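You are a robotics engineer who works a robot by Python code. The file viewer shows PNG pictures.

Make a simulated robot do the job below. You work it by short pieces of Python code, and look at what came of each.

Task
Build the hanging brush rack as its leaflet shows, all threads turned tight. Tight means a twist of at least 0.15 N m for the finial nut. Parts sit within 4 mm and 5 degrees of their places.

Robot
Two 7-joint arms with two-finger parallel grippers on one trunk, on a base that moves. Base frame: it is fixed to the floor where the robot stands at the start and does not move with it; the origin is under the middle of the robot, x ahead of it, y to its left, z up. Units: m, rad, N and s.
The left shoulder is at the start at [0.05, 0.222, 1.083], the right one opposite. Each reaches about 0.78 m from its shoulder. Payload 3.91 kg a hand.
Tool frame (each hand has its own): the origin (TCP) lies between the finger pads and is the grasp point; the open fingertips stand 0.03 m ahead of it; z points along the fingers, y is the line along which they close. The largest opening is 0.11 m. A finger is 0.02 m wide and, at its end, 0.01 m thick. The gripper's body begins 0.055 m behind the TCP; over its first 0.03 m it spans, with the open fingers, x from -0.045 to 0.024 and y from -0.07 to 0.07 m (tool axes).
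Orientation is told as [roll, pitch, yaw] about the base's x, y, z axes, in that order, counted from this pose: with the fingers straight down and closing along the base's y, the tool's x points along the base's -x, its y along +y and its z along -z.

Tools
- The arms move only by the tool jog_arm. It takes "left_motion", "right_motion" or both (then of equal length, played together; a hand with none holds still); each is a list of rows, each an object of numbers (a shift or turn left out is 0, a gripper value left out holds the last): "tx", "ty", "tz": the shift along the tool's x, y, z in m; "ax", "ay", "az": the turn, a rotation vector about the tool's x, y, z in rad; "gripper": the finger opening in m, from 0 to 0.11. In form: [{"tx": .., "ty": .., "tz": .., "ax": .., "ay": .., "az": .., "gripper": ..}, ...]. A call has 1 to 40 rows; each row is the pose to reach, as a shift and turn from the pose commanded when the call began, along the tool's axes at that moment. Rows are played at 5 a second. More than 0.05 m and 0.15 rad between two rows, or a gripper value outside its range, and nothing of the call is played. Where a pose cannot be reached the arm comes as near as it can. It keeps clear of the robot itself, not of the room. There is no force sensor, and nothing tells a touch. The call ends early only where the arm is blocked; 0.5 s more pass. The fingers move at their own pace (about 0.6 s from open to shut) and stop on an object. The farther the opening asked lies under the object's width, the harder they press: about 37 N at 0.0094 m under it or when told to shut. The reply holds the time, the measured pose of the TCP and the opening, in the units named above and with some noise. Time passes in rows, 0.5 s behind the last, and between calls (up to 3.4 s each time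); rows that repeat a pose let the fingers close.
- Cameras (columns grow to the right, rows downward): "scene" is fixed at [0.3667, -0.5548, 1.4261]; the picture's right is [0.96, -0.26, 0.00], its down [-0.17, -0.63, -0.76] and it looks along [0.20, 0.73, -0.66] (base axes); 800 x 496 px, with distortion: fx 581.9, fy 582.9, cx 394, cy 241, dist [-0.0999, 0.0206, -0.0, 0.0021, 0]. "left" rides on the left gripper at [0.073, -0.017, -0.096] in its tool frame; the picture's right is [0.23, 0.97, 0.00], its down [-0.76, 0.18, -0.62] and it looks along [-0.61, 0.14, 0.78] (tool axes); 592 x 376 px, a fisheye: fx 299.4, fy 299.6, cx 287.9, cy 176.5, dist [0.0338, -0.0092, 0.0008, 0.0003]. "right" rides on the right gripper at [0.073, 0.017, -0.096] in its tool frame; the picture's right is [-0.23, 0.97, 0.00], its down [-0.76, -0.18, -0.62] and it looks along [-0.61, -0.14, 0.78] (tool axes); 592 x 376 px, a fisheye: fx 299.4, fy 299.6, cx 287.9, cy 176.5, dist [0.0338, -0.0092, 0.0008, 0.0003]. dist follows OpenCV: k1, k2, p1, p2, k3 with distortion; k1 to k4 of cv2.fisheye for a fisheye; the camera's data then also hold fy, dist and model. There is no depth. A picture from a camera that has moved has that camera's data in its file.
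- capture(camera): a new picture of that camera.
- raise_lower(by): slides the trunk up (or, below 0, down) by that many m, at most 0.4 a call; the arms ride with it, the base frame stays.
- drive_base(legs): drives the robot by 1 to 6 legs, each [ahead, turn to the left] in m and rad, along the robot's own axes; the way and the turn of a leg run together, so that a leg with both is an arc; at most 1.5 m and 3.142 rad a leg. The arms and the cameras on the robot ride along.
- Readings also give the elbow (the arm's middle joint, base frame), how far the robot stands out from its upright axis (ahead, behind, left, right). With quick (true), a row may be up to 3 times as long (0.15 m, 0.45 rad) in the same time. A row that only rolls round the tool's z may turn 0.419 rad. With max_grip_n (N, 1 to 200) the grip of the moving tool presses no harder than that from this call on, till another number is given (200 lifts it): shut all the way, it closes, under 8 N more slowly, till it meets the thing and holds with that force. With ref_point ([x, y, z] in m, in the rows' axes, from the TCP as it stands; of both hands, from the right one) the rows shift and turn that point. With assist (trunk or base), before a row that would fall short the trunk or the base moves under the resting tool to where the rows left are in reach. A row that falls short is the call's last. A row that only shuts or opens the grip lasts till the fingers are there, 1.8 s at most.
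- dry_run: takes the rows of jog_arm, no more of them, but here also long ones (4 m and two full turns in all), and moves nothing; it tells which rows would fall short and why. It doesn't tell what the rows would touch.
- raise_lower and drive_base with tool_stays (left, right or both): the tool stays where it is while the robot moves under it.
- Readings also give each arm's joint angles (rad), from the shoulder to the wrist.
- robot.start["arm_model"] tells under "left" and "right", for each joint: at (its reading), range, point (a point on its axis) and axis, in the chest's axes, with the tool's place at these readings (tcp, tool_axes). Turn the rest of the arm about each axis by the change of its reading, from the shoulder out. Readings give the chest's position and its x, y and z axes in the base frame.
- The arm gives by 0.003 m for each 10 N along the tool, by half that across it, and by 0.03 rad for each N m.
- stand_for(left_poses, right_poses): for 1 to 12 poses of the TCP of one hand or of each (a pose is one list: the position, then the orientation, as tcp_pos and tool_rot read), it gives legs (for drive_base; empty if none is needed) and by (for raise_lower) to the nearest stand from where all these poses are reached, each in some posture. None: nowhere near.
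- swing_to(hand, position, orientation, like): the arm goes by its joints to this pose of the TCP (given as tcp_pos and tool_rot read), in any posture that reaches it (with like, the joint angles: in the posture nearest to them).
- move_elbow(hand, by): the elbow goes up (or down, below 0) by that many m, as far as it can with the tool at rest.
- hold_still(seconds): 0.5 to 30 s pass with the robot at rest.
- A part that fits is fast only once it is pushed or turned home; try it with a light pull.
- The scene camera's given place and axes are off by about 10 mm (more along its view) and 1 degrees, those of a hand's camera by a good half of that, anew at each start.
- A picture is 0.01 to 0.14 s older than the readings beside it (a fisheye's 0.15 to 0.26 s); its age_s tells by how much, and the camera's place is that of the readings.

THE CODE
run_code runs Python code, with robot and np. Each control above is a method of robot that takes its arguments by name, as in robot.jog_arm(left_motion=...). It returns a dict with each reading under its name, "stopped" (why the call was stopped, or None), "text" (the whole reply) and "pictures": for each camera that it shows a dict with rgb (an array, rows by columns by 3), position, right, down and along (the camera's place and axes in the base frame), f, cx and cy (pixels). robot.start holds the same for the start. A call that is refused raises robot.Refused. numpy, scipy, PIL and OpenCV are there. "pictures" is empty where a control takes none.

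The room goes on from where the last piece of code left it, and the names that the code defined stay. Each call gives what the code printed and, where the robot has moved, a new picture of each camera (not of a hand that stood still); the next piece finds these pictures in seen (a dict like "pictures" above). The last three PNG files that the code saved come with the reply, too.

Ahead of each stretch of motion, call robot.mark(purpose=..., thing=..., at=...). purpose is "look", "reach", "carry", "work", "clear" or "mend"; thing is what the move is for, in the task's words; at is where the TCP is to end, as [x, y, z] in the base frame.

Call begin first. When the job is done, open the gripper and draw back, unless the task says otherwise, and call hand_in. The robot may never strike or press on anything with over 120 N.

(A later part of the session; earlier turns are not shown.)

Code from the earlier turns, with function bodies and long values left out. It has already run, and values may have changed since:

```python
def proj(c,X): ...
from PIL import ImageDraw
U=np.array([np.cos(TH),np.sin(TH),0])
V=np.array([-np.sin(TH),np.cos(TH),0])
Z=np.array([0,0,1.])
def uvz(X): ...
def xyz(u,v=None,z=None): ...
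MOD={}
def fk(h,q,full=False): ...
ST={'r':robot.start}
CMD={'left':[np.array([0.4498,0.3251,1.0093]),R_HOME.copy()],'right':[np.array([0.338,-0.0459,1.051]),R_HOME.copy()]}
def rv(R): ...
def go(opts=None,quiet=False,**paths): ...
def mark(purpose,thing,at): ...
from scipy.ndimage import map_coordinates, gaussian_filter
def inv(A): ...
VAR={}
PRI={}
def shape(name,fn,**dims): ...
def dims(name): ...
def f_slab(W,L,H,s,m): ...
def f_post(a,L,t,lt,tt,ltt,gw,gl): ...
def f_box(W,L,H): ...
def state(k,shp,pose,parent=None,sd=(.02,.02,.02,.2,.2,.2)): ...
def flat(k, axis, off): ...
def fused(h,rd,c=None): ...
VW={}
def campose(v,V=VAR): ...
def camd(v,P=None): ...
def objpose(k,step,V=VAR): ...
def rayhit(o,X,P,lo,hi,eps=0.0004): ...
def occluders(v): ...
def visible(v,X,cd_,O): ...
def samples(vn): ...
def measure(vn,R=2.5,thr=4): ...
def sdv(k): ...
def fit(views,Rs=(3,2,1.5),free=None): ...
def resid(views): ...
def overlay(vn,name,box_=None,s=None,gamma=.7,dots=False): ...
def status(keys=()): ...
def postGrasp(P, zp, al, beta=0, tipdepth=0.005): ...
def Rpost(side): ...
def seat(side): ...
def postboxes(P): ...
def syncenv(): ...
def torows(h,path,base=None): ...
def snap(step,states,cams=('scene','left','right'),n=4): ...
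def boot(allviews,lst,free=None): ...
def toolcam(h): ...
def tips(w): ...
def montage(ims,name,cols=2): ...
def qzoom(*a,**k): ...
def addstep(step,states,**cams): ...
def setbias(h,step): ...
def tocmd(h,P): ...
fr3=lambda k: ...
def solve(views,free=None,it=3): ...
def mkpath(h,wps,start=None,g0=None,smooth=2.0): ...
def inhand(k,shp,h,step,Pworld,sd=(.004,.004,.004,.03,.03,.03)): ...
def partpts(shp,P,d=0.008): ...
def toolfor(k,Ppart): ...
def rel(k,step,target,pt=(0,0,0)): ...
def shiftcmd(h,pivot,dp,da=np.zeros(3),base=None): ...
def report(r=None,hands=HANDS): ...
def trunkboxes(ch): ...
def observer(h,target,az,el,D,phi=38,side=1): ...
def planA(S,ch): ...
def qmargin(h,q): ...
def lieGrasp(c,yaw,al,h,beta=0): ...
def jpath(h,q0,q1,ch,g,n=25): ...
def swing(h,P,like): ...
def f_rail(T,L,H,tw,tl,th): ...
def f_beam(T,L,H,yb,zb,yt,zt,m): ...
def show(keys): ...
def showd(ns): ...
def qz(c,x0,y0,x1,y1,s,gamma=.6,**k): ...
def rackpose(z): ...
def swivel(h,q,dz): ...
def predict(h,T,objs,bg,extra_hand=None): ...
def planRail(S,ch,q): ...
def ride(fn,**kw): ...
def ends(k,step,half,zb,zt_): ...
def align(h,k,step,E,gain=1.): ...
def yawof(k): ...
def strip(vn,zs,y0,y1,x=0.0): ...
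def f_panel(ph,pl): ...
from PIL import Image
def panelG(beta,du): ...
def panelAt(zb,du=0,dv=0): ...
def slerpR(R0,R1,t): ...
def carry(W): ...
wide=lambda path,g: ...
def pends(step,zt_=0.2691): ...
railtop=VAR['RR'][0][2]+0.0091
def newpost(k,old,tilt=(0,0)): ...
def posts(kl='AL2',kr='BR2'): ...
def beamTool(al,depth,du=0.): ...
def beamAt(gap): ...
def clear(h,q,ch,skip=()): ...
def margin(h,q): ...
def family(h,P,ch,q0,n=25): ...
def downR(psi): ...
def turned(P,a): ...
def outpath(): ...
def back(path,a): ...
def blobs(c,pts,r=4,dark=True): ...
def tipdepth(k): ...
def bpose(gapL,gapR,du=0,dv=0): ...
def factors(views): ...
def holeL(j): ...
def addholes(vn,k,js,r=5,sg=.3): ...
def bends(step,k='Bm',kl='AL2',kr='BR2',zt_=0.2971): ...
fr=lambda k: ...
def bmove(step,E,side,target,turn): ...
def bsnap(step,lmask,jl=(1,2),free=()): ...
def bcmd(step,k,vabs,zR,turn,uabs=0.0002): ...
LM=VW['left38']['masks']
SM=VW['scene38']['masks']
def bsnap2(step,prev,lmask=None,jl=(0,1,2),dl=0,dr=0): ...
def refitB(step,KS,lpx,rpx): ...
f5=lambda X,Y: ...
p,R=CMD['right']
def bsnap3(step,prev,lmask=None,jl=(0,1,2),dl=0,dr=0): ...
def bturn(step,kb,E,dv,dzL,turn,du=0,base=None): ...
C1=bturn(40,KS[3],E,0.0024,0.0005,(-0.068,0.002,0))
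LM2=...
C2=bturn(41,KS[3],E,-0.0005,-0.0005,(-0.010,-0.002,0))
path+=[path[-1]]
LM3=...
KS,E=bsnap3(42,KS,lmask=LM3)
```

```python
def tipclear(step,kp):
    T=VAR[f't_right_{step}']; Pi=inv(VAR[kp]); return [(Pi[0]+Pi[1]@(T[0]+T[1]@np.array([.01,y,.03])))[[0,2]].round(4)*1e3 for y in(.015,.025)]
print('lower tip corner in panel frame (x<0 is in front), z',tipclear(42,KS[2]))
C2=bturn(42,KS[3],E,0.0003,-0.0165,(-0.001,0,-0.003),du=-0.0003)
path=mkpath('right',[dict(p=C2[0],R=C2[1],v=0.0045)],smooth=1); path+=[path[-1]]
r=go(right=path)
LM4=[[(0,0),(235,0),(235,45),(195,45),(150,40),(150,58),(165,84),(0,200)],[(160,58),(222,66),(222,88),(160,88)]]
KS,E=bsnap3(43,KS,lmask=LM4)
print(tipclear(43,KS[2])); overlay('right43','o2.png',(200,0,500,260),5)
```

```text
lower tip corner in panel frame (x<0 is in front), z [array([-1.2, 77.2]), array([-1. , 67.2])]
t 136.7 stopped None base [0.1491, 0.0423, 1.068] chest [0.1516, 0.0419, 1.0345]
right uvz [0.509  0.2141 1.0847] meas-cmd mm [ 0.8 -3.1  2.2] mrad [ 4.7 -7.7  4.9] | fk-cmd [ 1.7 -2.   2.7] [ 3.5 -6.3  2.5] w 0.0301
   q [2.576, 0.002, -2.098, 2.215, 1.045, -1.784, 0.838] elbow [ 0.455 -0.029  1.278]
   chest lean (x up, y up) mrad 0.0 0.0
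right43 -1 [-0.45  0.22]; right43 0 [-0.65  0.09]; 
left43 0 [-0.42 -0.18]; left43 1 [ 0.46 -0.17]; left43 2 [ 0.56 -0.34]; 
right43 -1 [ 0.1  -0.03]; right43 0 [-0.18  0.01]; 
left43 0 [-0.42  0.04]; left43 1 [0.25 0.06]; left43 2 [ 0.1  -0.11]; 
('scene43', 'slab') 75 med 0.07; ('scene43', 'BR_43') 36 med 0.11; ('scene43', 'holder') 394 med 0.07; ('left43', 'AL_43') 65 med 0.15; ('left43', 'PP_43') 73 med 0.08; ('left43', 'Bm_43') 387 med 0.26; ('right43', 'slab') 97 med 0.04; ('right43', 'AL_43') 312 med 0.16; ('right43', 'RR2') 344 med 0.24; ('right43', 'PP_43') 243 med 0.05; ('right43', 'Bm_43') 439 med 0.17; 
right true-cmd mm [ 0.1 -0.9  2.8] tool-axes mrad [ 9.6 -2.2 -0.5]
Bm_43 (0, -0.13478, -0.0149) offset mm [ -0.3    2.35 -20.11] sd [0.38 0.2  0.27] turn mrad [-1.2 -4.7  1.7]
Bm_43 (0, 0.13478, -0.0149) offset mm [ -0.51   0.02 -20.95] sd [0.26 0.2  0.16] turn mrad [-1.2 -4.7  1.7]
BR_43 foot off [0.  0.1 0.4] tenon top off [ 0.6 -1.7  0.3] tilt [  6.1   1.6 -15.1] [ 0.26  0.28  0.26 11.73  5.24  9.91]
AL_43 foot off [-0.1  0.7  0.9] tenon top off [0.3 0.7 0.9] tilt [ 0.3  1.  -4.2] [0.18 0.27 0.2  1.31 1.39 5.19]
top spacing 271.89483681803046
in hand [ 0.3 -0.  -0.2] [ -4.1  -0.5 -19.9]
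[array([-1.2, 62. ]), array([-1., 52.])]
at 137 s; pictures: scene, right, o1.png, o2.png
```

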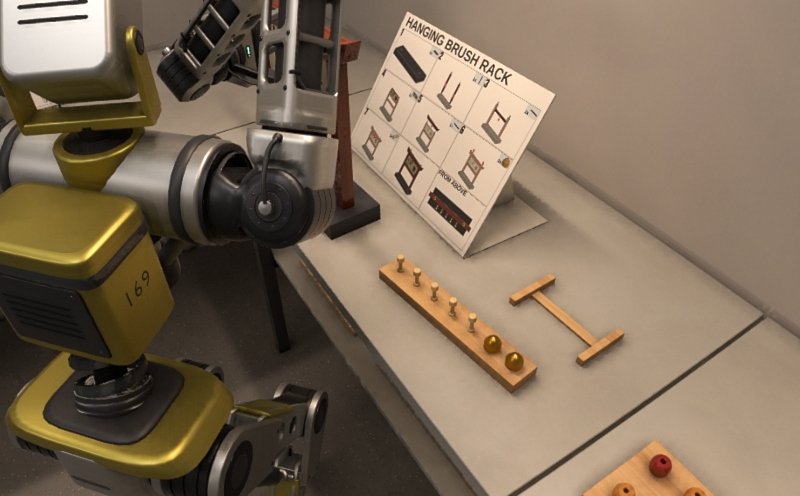

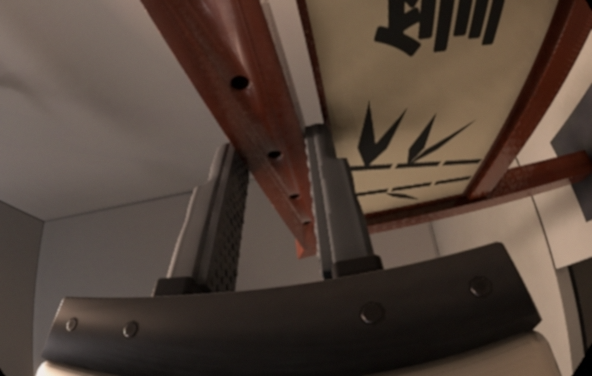

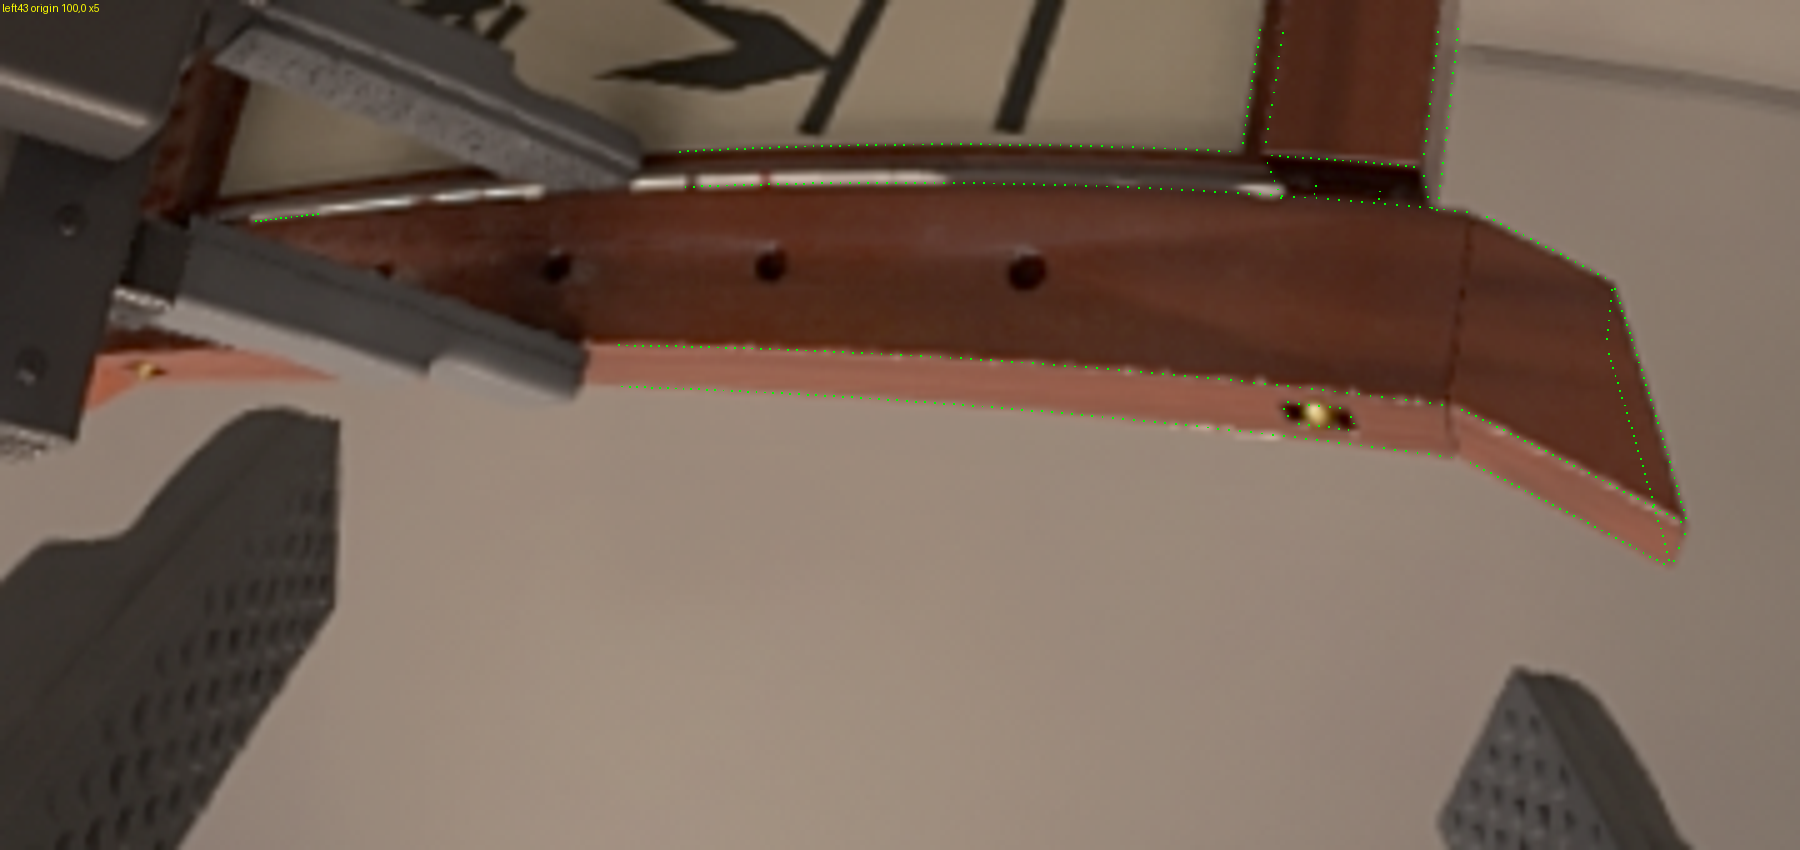

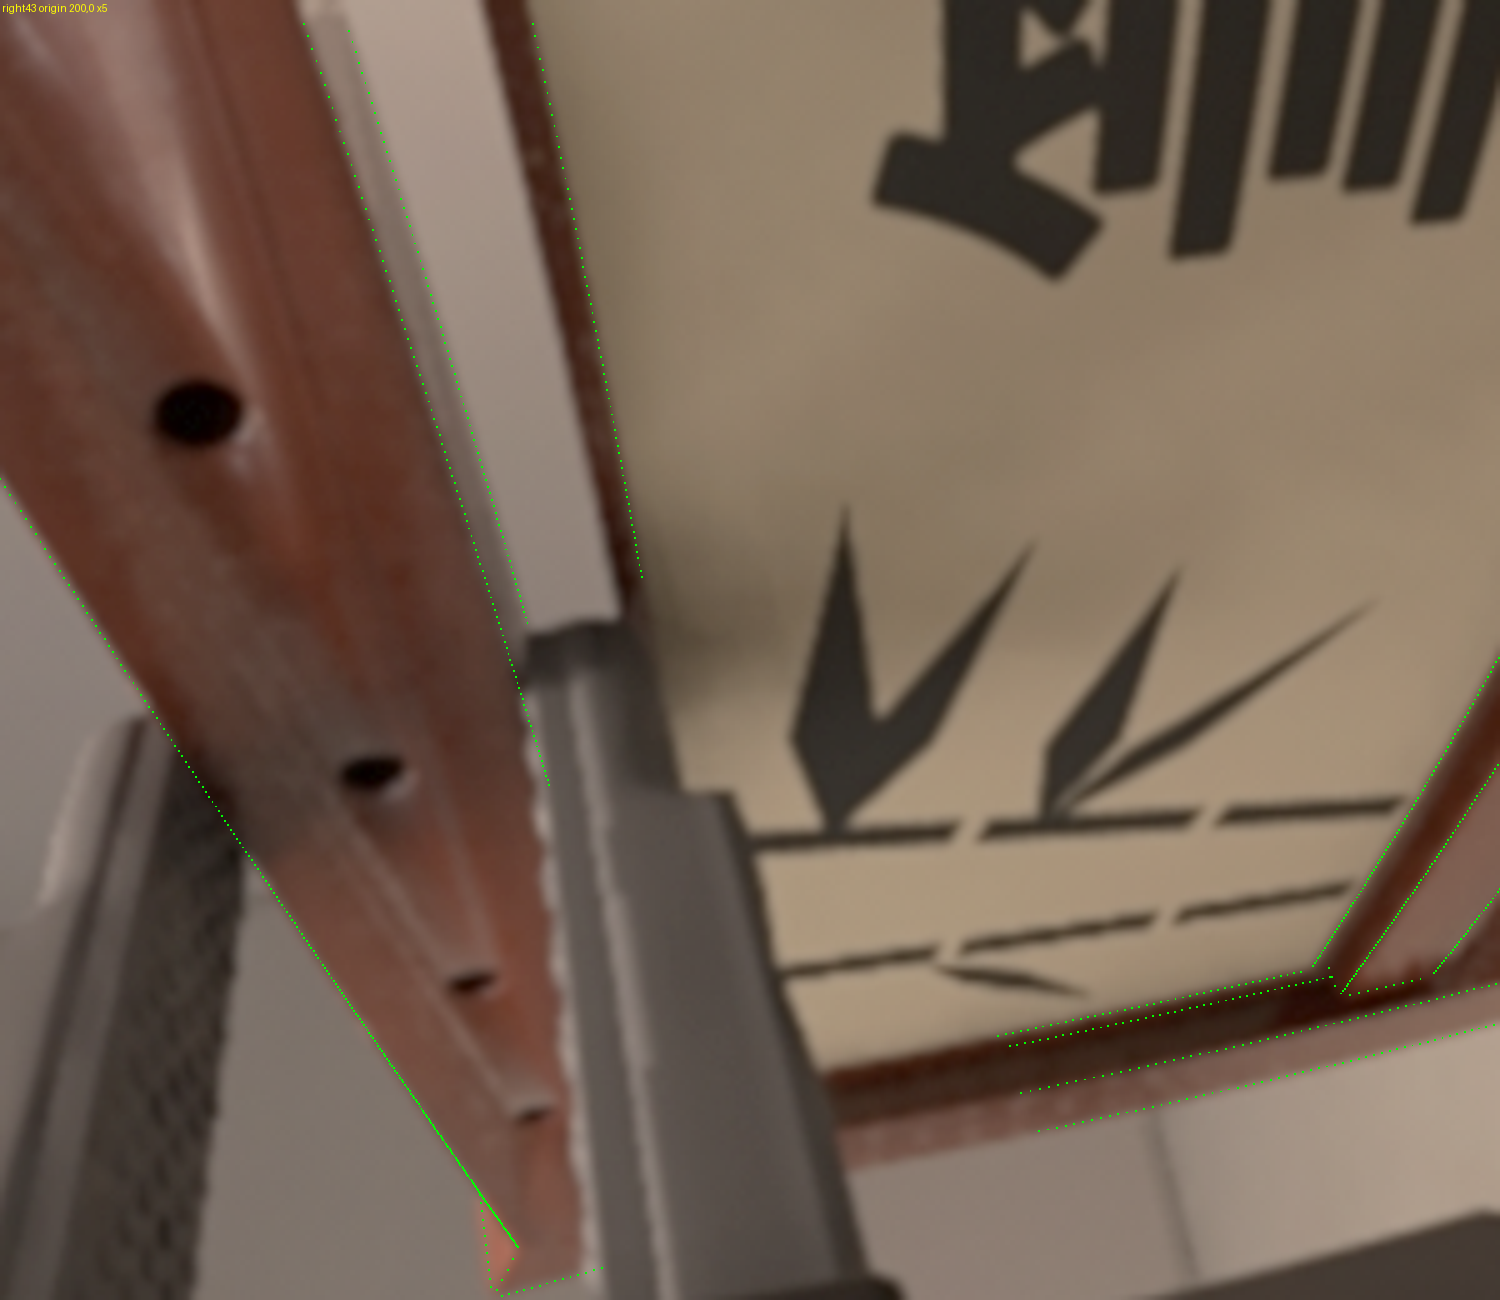

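```python
p,R=CMD['right']
path=mkpath('right',[dict(p=p-0.0105*Z,v=0.003)],smooth=.8); path+=[path[-1]]
r=go(right=path)
LM5=[[(0,0),(238,0),(238,40),(195,40),(150,35),(150,58),(165,84),(0,200)],[(150,50),(224,58),(224,80),(150,80)]]
KS,E=bsnap3(44,KS,lmask=LM5,jl=(1,2))
print(tipclear(44,KS[2])); overlay('right44','o2.png',(200,0,500,260),5)
```

```text
t 138.1 stopped None base [0.1491, 0.0423, 1.068] chest [0.1504, 0.0425, 1.0341]
right uvz [0.5075 0.2146 1.0789] meas-cmd mm [-0.7 -2.5  6.9] mrad [  3.6 -21.1   0.9] | fk-cmd [-0.3 -0.6  6.4] [  3.6 -21.2   1.5] w 0.0301
   q [2.557, -0.019, -2.108, 2.218, 1.033, -1.806, 0.86] elbow [ 0.45  -0.02   1.277]
   chest lean (x up, y up) mrad 1.0 -0.2
right44 -1 [-0.37  0.33]; right44 0 [-0.99  0.21]; 
left44 1 [ 1.31 -0.93]; left44 2 [ 1.29 -1.08]; 
right44 -1 [0.11 0.02]; right44 0 [-0.27 -0.02]; 
left44 1 [0.1  0.07]; left44 2 [-0.02 -0.15]; 
('scene44', 'slab') 75 med 0.08; ('scene44', 'BR_44') 44 med 0.15; ('scene44', 'holder') 393 med 0.07; ('left44', 'AL_44') 34 med 0.19; ('left44', 'PP_44') 14 med 0.08; ('left44', 'Bm_44') 300 med 0.23; ('right44', 'slab') 101 med 0.03; ('right44', 'AL_44') 317 med 0.17; ('right44', 'RR2') 358 med 0.25; ('right44', 'PP_44') 247 med 0.05; ('right44', 'Bm_44') 431 med 0.25; 
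right true-cmd mm [-0.4 -0.9  5.9] tool-axes mrad [19.3 -1.8 -5.7]
Bm_44 (0, -0.13478, -0.0149) offset mm [  0.77   1.91 -26.83] sd [0.42 0.2  0.32] turn mrad [ -1.5 -22.    0.9]
Bm_44 (0, 0.13478, -0.0149) offset mm [ -0.34   0.15 -27.72] sd [0.27 0.2  0.19] turn mrad [ -1.5 -22.    0.9]
BR_44 foot off [0.  0.1 0.3] tenon top off [-0.8 -1.2  0.3] tilt [  4.3  -2.8 -15.1] [ 0.25  0.28  0.26 11.71  4.37  9.92]
AL_44 foot off [-0.   0.7  0.8] tenon top off [0.1 0.6 0.8] tilt [ 0.4  0.2 -4.3] [0.18 0.28 0.28 1.44 1.5  5.28]
top spacing 271.3267368607733
in hand [ 0.2 -0.2  0. ] [  2.2  -0.2 -21.4]
[array([-1.6, 55. ]), array([-1.3, 45. ])]
at 138 s; pictures: scene, right, o1.png, o2.png
```

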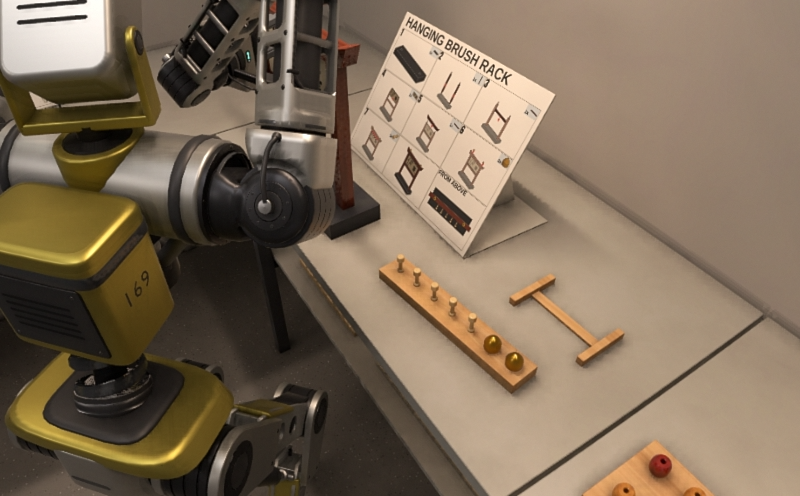

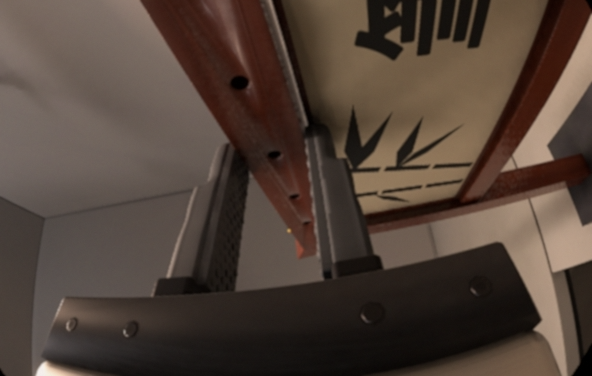

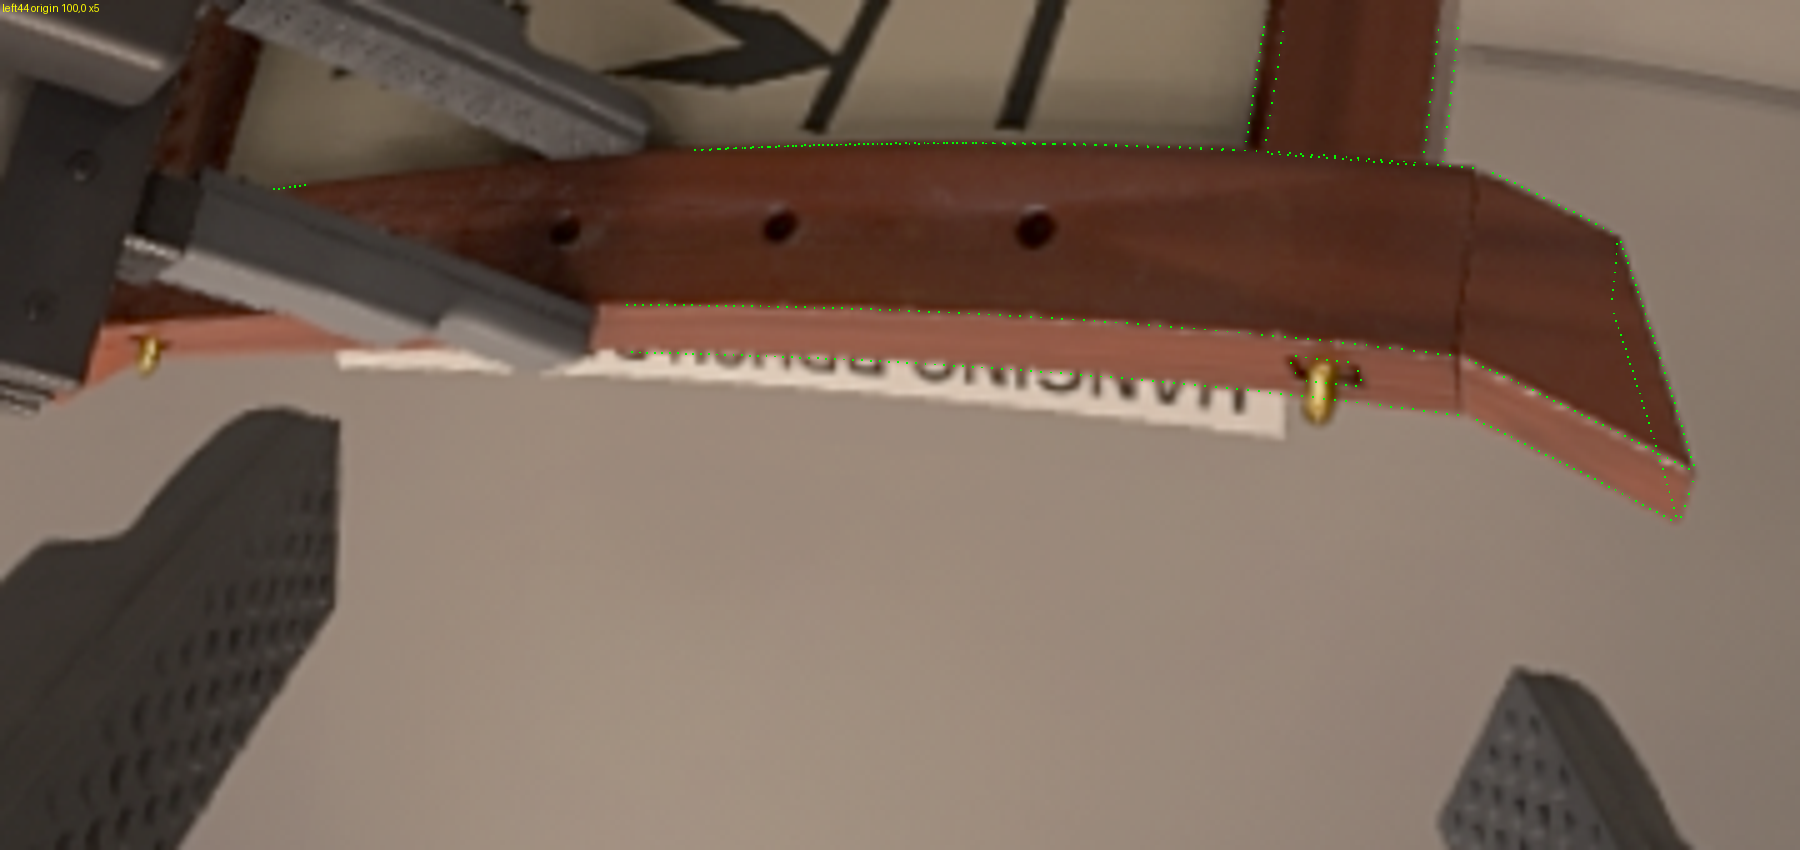

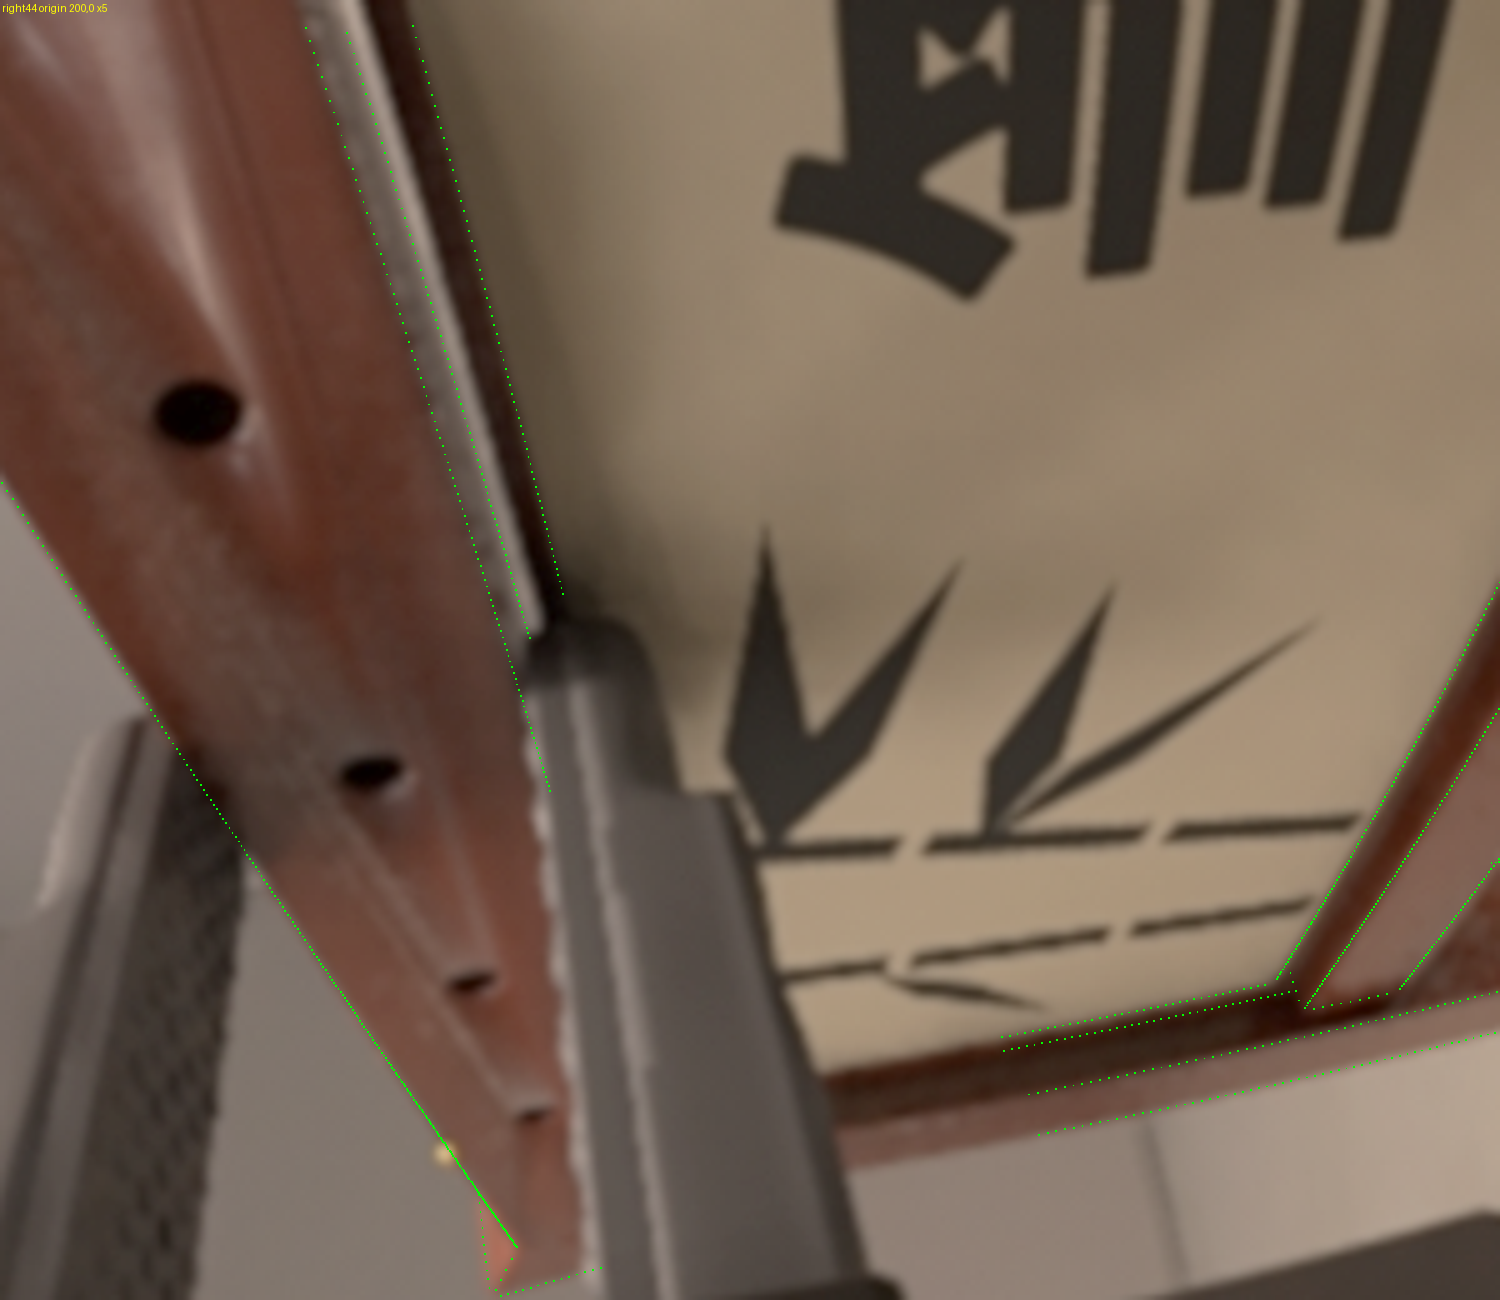

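```python
Image.fromarray(VW['right30']['c']['rgb']).resize((1776,1128),Image.LANCZOS).save('z0.png')
montage([qz(VW['right21']['c'],450,30,540,130,9,.8),qz(VW['right24']['c'],502,80,592,180,9,.8),qz(VW['right22']['c'],502,105,592,205,9,.8),qz(VW['scene44']['c'],465,310,555,410,9,.8)],'m1.png',2)
print([ (k,uvz(VAR[k]).round(4)) for k in('p1','p2','p3','p4','p5')]); showd(['holder']); print(MOD['right'].keys())
q=np.array(ST['r']['right_joint angles']); R0=fk('right',q)[1]; q[6]+=0.1; print(rv(R0.T@fk('right',q)[1]))
```

```text
[('p1', array([ 0.5344, -0.0949,  0.8095])), ('p2', array([ 0.5373, -0.1347,  0.8097])), ('p3', array([ 0.54  , -0.1745,  0.8099])), ('p4', array([ 0.543 , -0.2142,  0.8101])), ('p5', array([ 0.5462, -0.2539,  0.8097]))]
holder {'W': 49.73, 'L': 289.45, 'H': 19.27} None
dict_keys(['at', 'rng', 'pt', 'ax', 'tcp', 'R'])
[-0.   0.   0.1]
at 138 s; pictures: z0.png, m1.png
```

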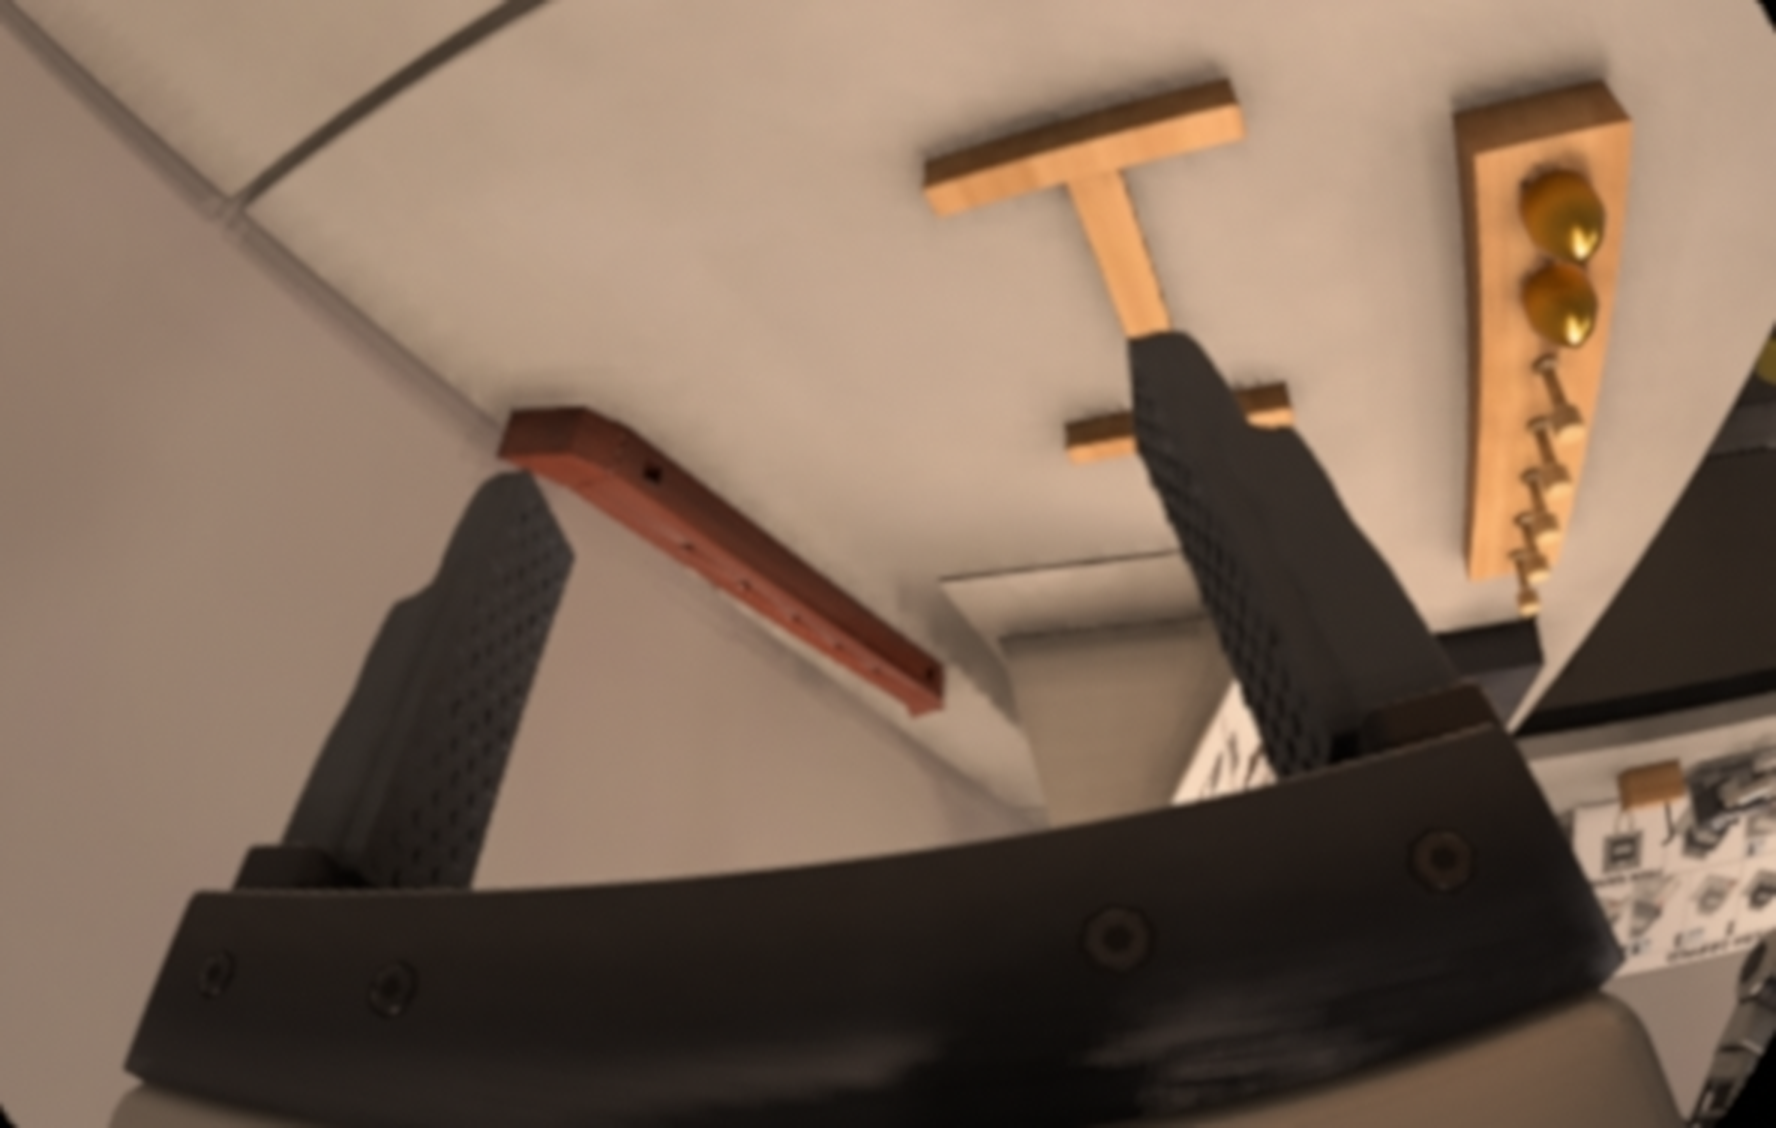

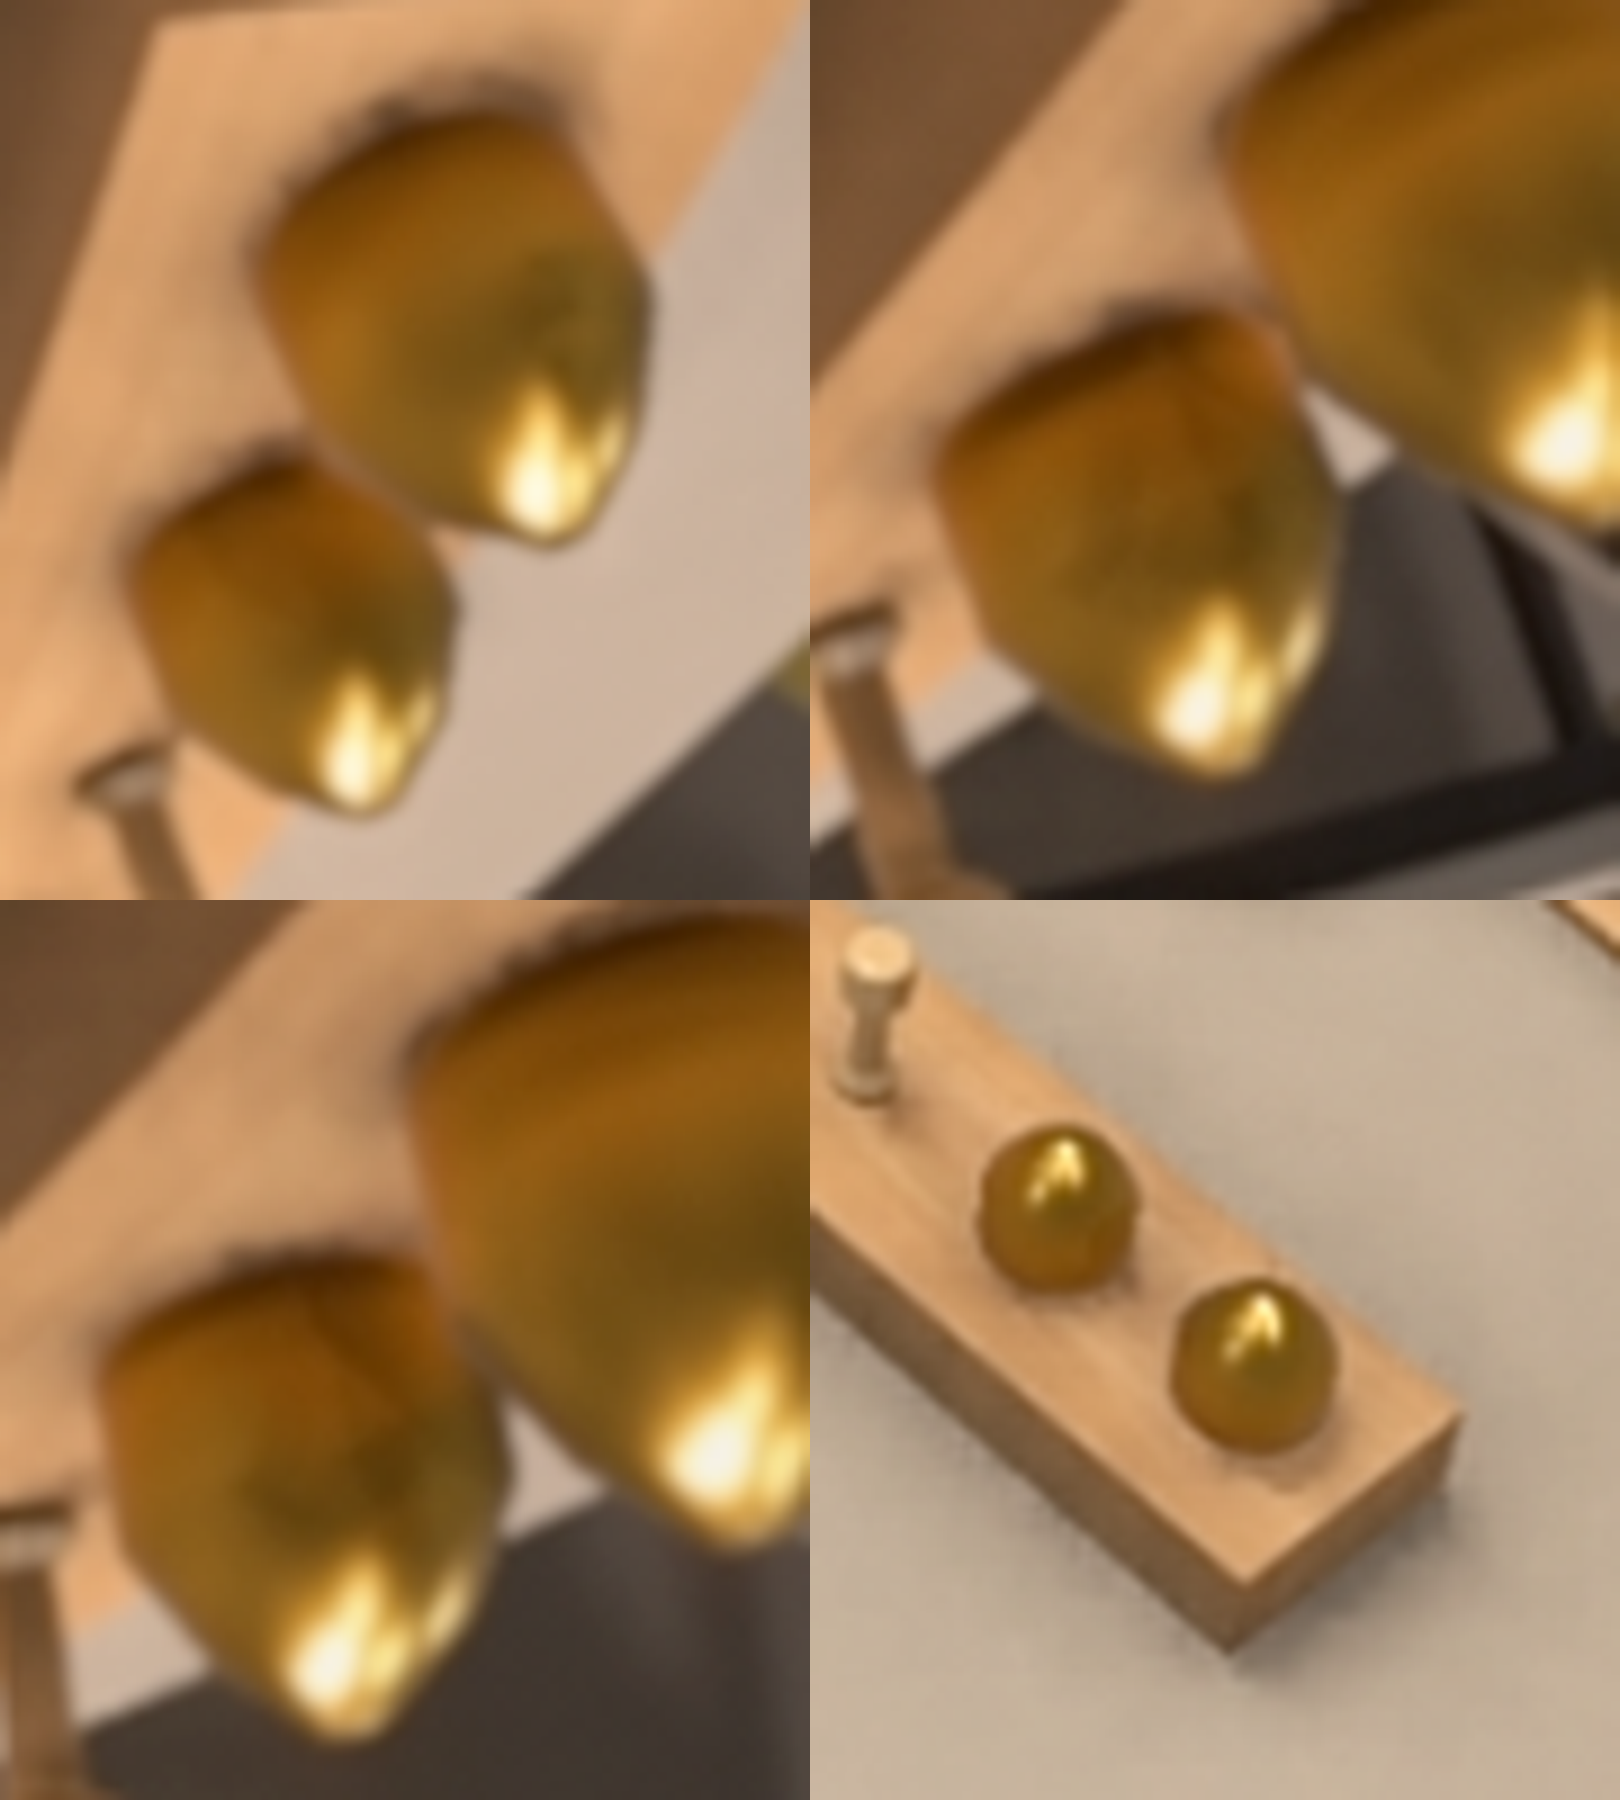

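```python
import cv2
from scipy.optimize import least_squares
from scipy.spatial import ConvexHull
TT=np.linspace(0,2*np.pi,72,endpoint=False)
def rings(c,base,ax,prof):
    ax=ax/np.linalg.norm(ax); a=np.cross(ax,[1,.1,.3]); a/=np.linalg.norm(a); b=np.cross(ax,a); C=np.outer(np.cos(TT),a)+np.outer(np.sin(TT),b)
    return [proj(c,base+z*ax+r*C) for z,r in prof]
def hulls(c,base,ax,parts): return [ConvexHull(np.vstack(rings(c,base,ax,p))) for p in parts]
def sdist(H,uv): return np.min([(uv@h.equations[:,:2].T+h.equations[:,2]).max(1) for h in H],0)
def outline(H,step=1.2):
    P=[];N=[]
    for h in H:
        V_=h.points[h.vertices]; V_=np.r_[V_,V_[:1]]; s=np.r_[0,np.cumsum(np.linalg.norm(np.diff(V_,axis=0),axis=1))]; t=np.arange(0,s[-1],step)
        Q=np.c_[np.interp(t,s,V_[:,0]),np.interp(t,s,V_[:,1])]; n=h.equations[(Q@h.equations[:,:2].T+h.equations[:,2]).argmax(1),:2]; P.append(Q); N.append(n)
    P=np.vstack(P); N=np.vstack(N); m=sdist(H,P)>-0.05; return P[m],N[m]
def edgepts(img,P,N,R,thr=5,feat=None):
    ok=(P[:,0]>R+2)&(P[:,0]<img.shape[1]-R-3)&(P[:,1]>R+2)&(P[:,1]<img.shape[0]-R-3); P,N=P[ok],N[ok]
    if not len(P): return P
    off=np.arange(-R-.75,R+.76,.25); Q=P[:,None]+N[:,None]*off[None,:,None]
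    prof=np.stack([map_coordinates(img[...,ch],[Q[...,1],Q[...,0]],order=3,mode='nearest') for ch in range(3)],-1)
    d=prof[:,4:]-prof[:,:-4]; g=np.linalg.norm(d,axis=2) if feat is None else d@np.array(feat,float); o=off[2:-2]
    pk=np.zeros_like(g,bool); pk[:,1:-1]=(g[:,1:-1]>=g[:,:-2])&(g[:,1:-1]>g[:,2:]); sc=np.where(pk,g*np.exp(-.5*(o/(R*.8))**2),0); b=np.clip(sc.argmax(1),1,len(o)-2); ii=np.arange(len(b))
    den=g[ii,b-1]-2*g[ii,b]+g[ii,b+1]; do=o[b]+.125*(g[ii,b-1]-g[ii,b+1])/np.where(np.abs(den)<1e-9,-1,den)
    return (P+N*do[:,None])[(sc.max(1)>0)&(g[ii,b]>thr)]
def inpolys(P,polys):
    return np.array([any(cv2.pointPolygonTest(np.array(q,np.float32),(float(a),float(b)),False)>=0 for q in polys) for a,b in P],bool)
def revfit(x0,model,Rs=(4,3,2,1.5),prior=None,feat=None,verbose=True):
    """model(x) -> list of (cam dict, image, base, axis, parts, keep(P)->mask or None)"""
    x=np.array(x0,float)
    for R in Rs:
        M=[]
        for c,img,b,a,parts,keep in model(x):
            P,N=outline(hulls(c,b,a,parts))
            if keep is not None: m=keep(P); P,N=P[m],N[m]
            M.append(edgepts(img,P,N,R,feat=feat))
        def f(xx): return np.concatenate([sdist(hulls(c,b,a,parts),m) for (c,img,b,a,parts,keep),m in zip(model(xx),M) if len(m)]+([prior(xx)] if prior else []))
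        s=least_squares(f,x,loss='cauchy',f_scale=.4,x_scale=1e-3,diff_step=None,jac=lambda xx:np.array([(f(xx+d)-f(xx-d))/6e-5 for d in np.eye(len(x))*3e-5]).T,max_nfev=15); x=s.x
    if verbose: print('n',[len(m) for m in M],'med %.2f'%np.median(np.abs(s.fun)))
    return x,M,s
def revshow(item,M=None,padx=14,s=None,gamma=.8,size=600):
    c,img,b,a,parts,keep=item; P,_=outline(hulls(c,b,a,parts),.8); lo=P.min(0)-padx; hi=P.max(0)+padx; mid=(lo+hi)/2; w=int(max(hi-lo)); x0=int(np.clip(mid[0]-w/2,0,img.shape[1]-w)); y0=int(np.clip(mid[1]-w/2,0,max(0,img.shape[0]-w))); s=s or max(1,size//w)
    im=qz(c,x0,y0,x0+w,y0+w,s,gamma); d=ImageDraw.Draw(im)
    for p in(P-[x0,y0]+.5)*s: d.rectangle([p[0]-.5,p[1]-.5,p[0]+.5,p[1]+.5],fill=(0,255,0))
    if M is not None:
        for p in(M-[x0,y0]+.5)*s: d.rectangle([p[0]-.5,p[1]-.5,p[0]+.5,p[1]+.5],fill=(0,120,255))
    return im
HO=VAR['holder']; ZH=HO[0][2]; hy=HO[1][:,1]
def nutprof(x): return [[(0,x[0]),(x[1],x[2]),(x[3],x[4]),(x[5],x[6])]]
nv=['right21','right22','right24','right30','scene44','scene29']; CD={v:camd(v) for v in nv}
def nutmodel(x):
    bs=[np.r_[x[0:2],ZH],np.r_[x[2:4],ZH]]; out=[]
    for v in nv:
        for i in(0,1):
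            H=hulls(CD[v],bs[1],Z,nutprof(x[4:]))
            out.append((CD[v],VW[v]['img'],bs[i],Z,nutprof(x[4:]),(lambda P,H=H:sdist(H,P)>2.5) if i==0 and v[0]=='r' else None))
    return out
x0=np.r_[(HO[0]-0.08*hy)[:2],(HO[0]-0.12*hy)[:2],.0105,.011,.012,.022,.007,.028,.0015]
xn,M,s=revfit(x0,nutmodel,(3,2,2,1.5),feat=(0,0.3,1))
NUTP=nutprof(xn[4:]); NB=[np.r_[xn[0:2],ZH],np.r_[xn[2:4],ZH]]; print([uvz(b).round(4) for b in NB],np.round(np.array(NUTP[0])*1e3,1).tolist())
it=nutmodel(xn); montage([revshow(it[i],M[i],size=480) for i in(0,1,2,4,6,7,8,9)],'m1.png',4)
```

```text
n [84, 105, 79, 64, 85, 91, 62, 75, 49, 51, 48, 51] med 0.32
[array([ 0.549 , -0.2959,  0.7794]), array([ 0.553 , -0.3355,  0.7794])] [[0.0, 10.8], [11.1, 12.5], [17.9, 8.6], [24.0, 2.5]]
at 138 s; pictures: m1.png
```

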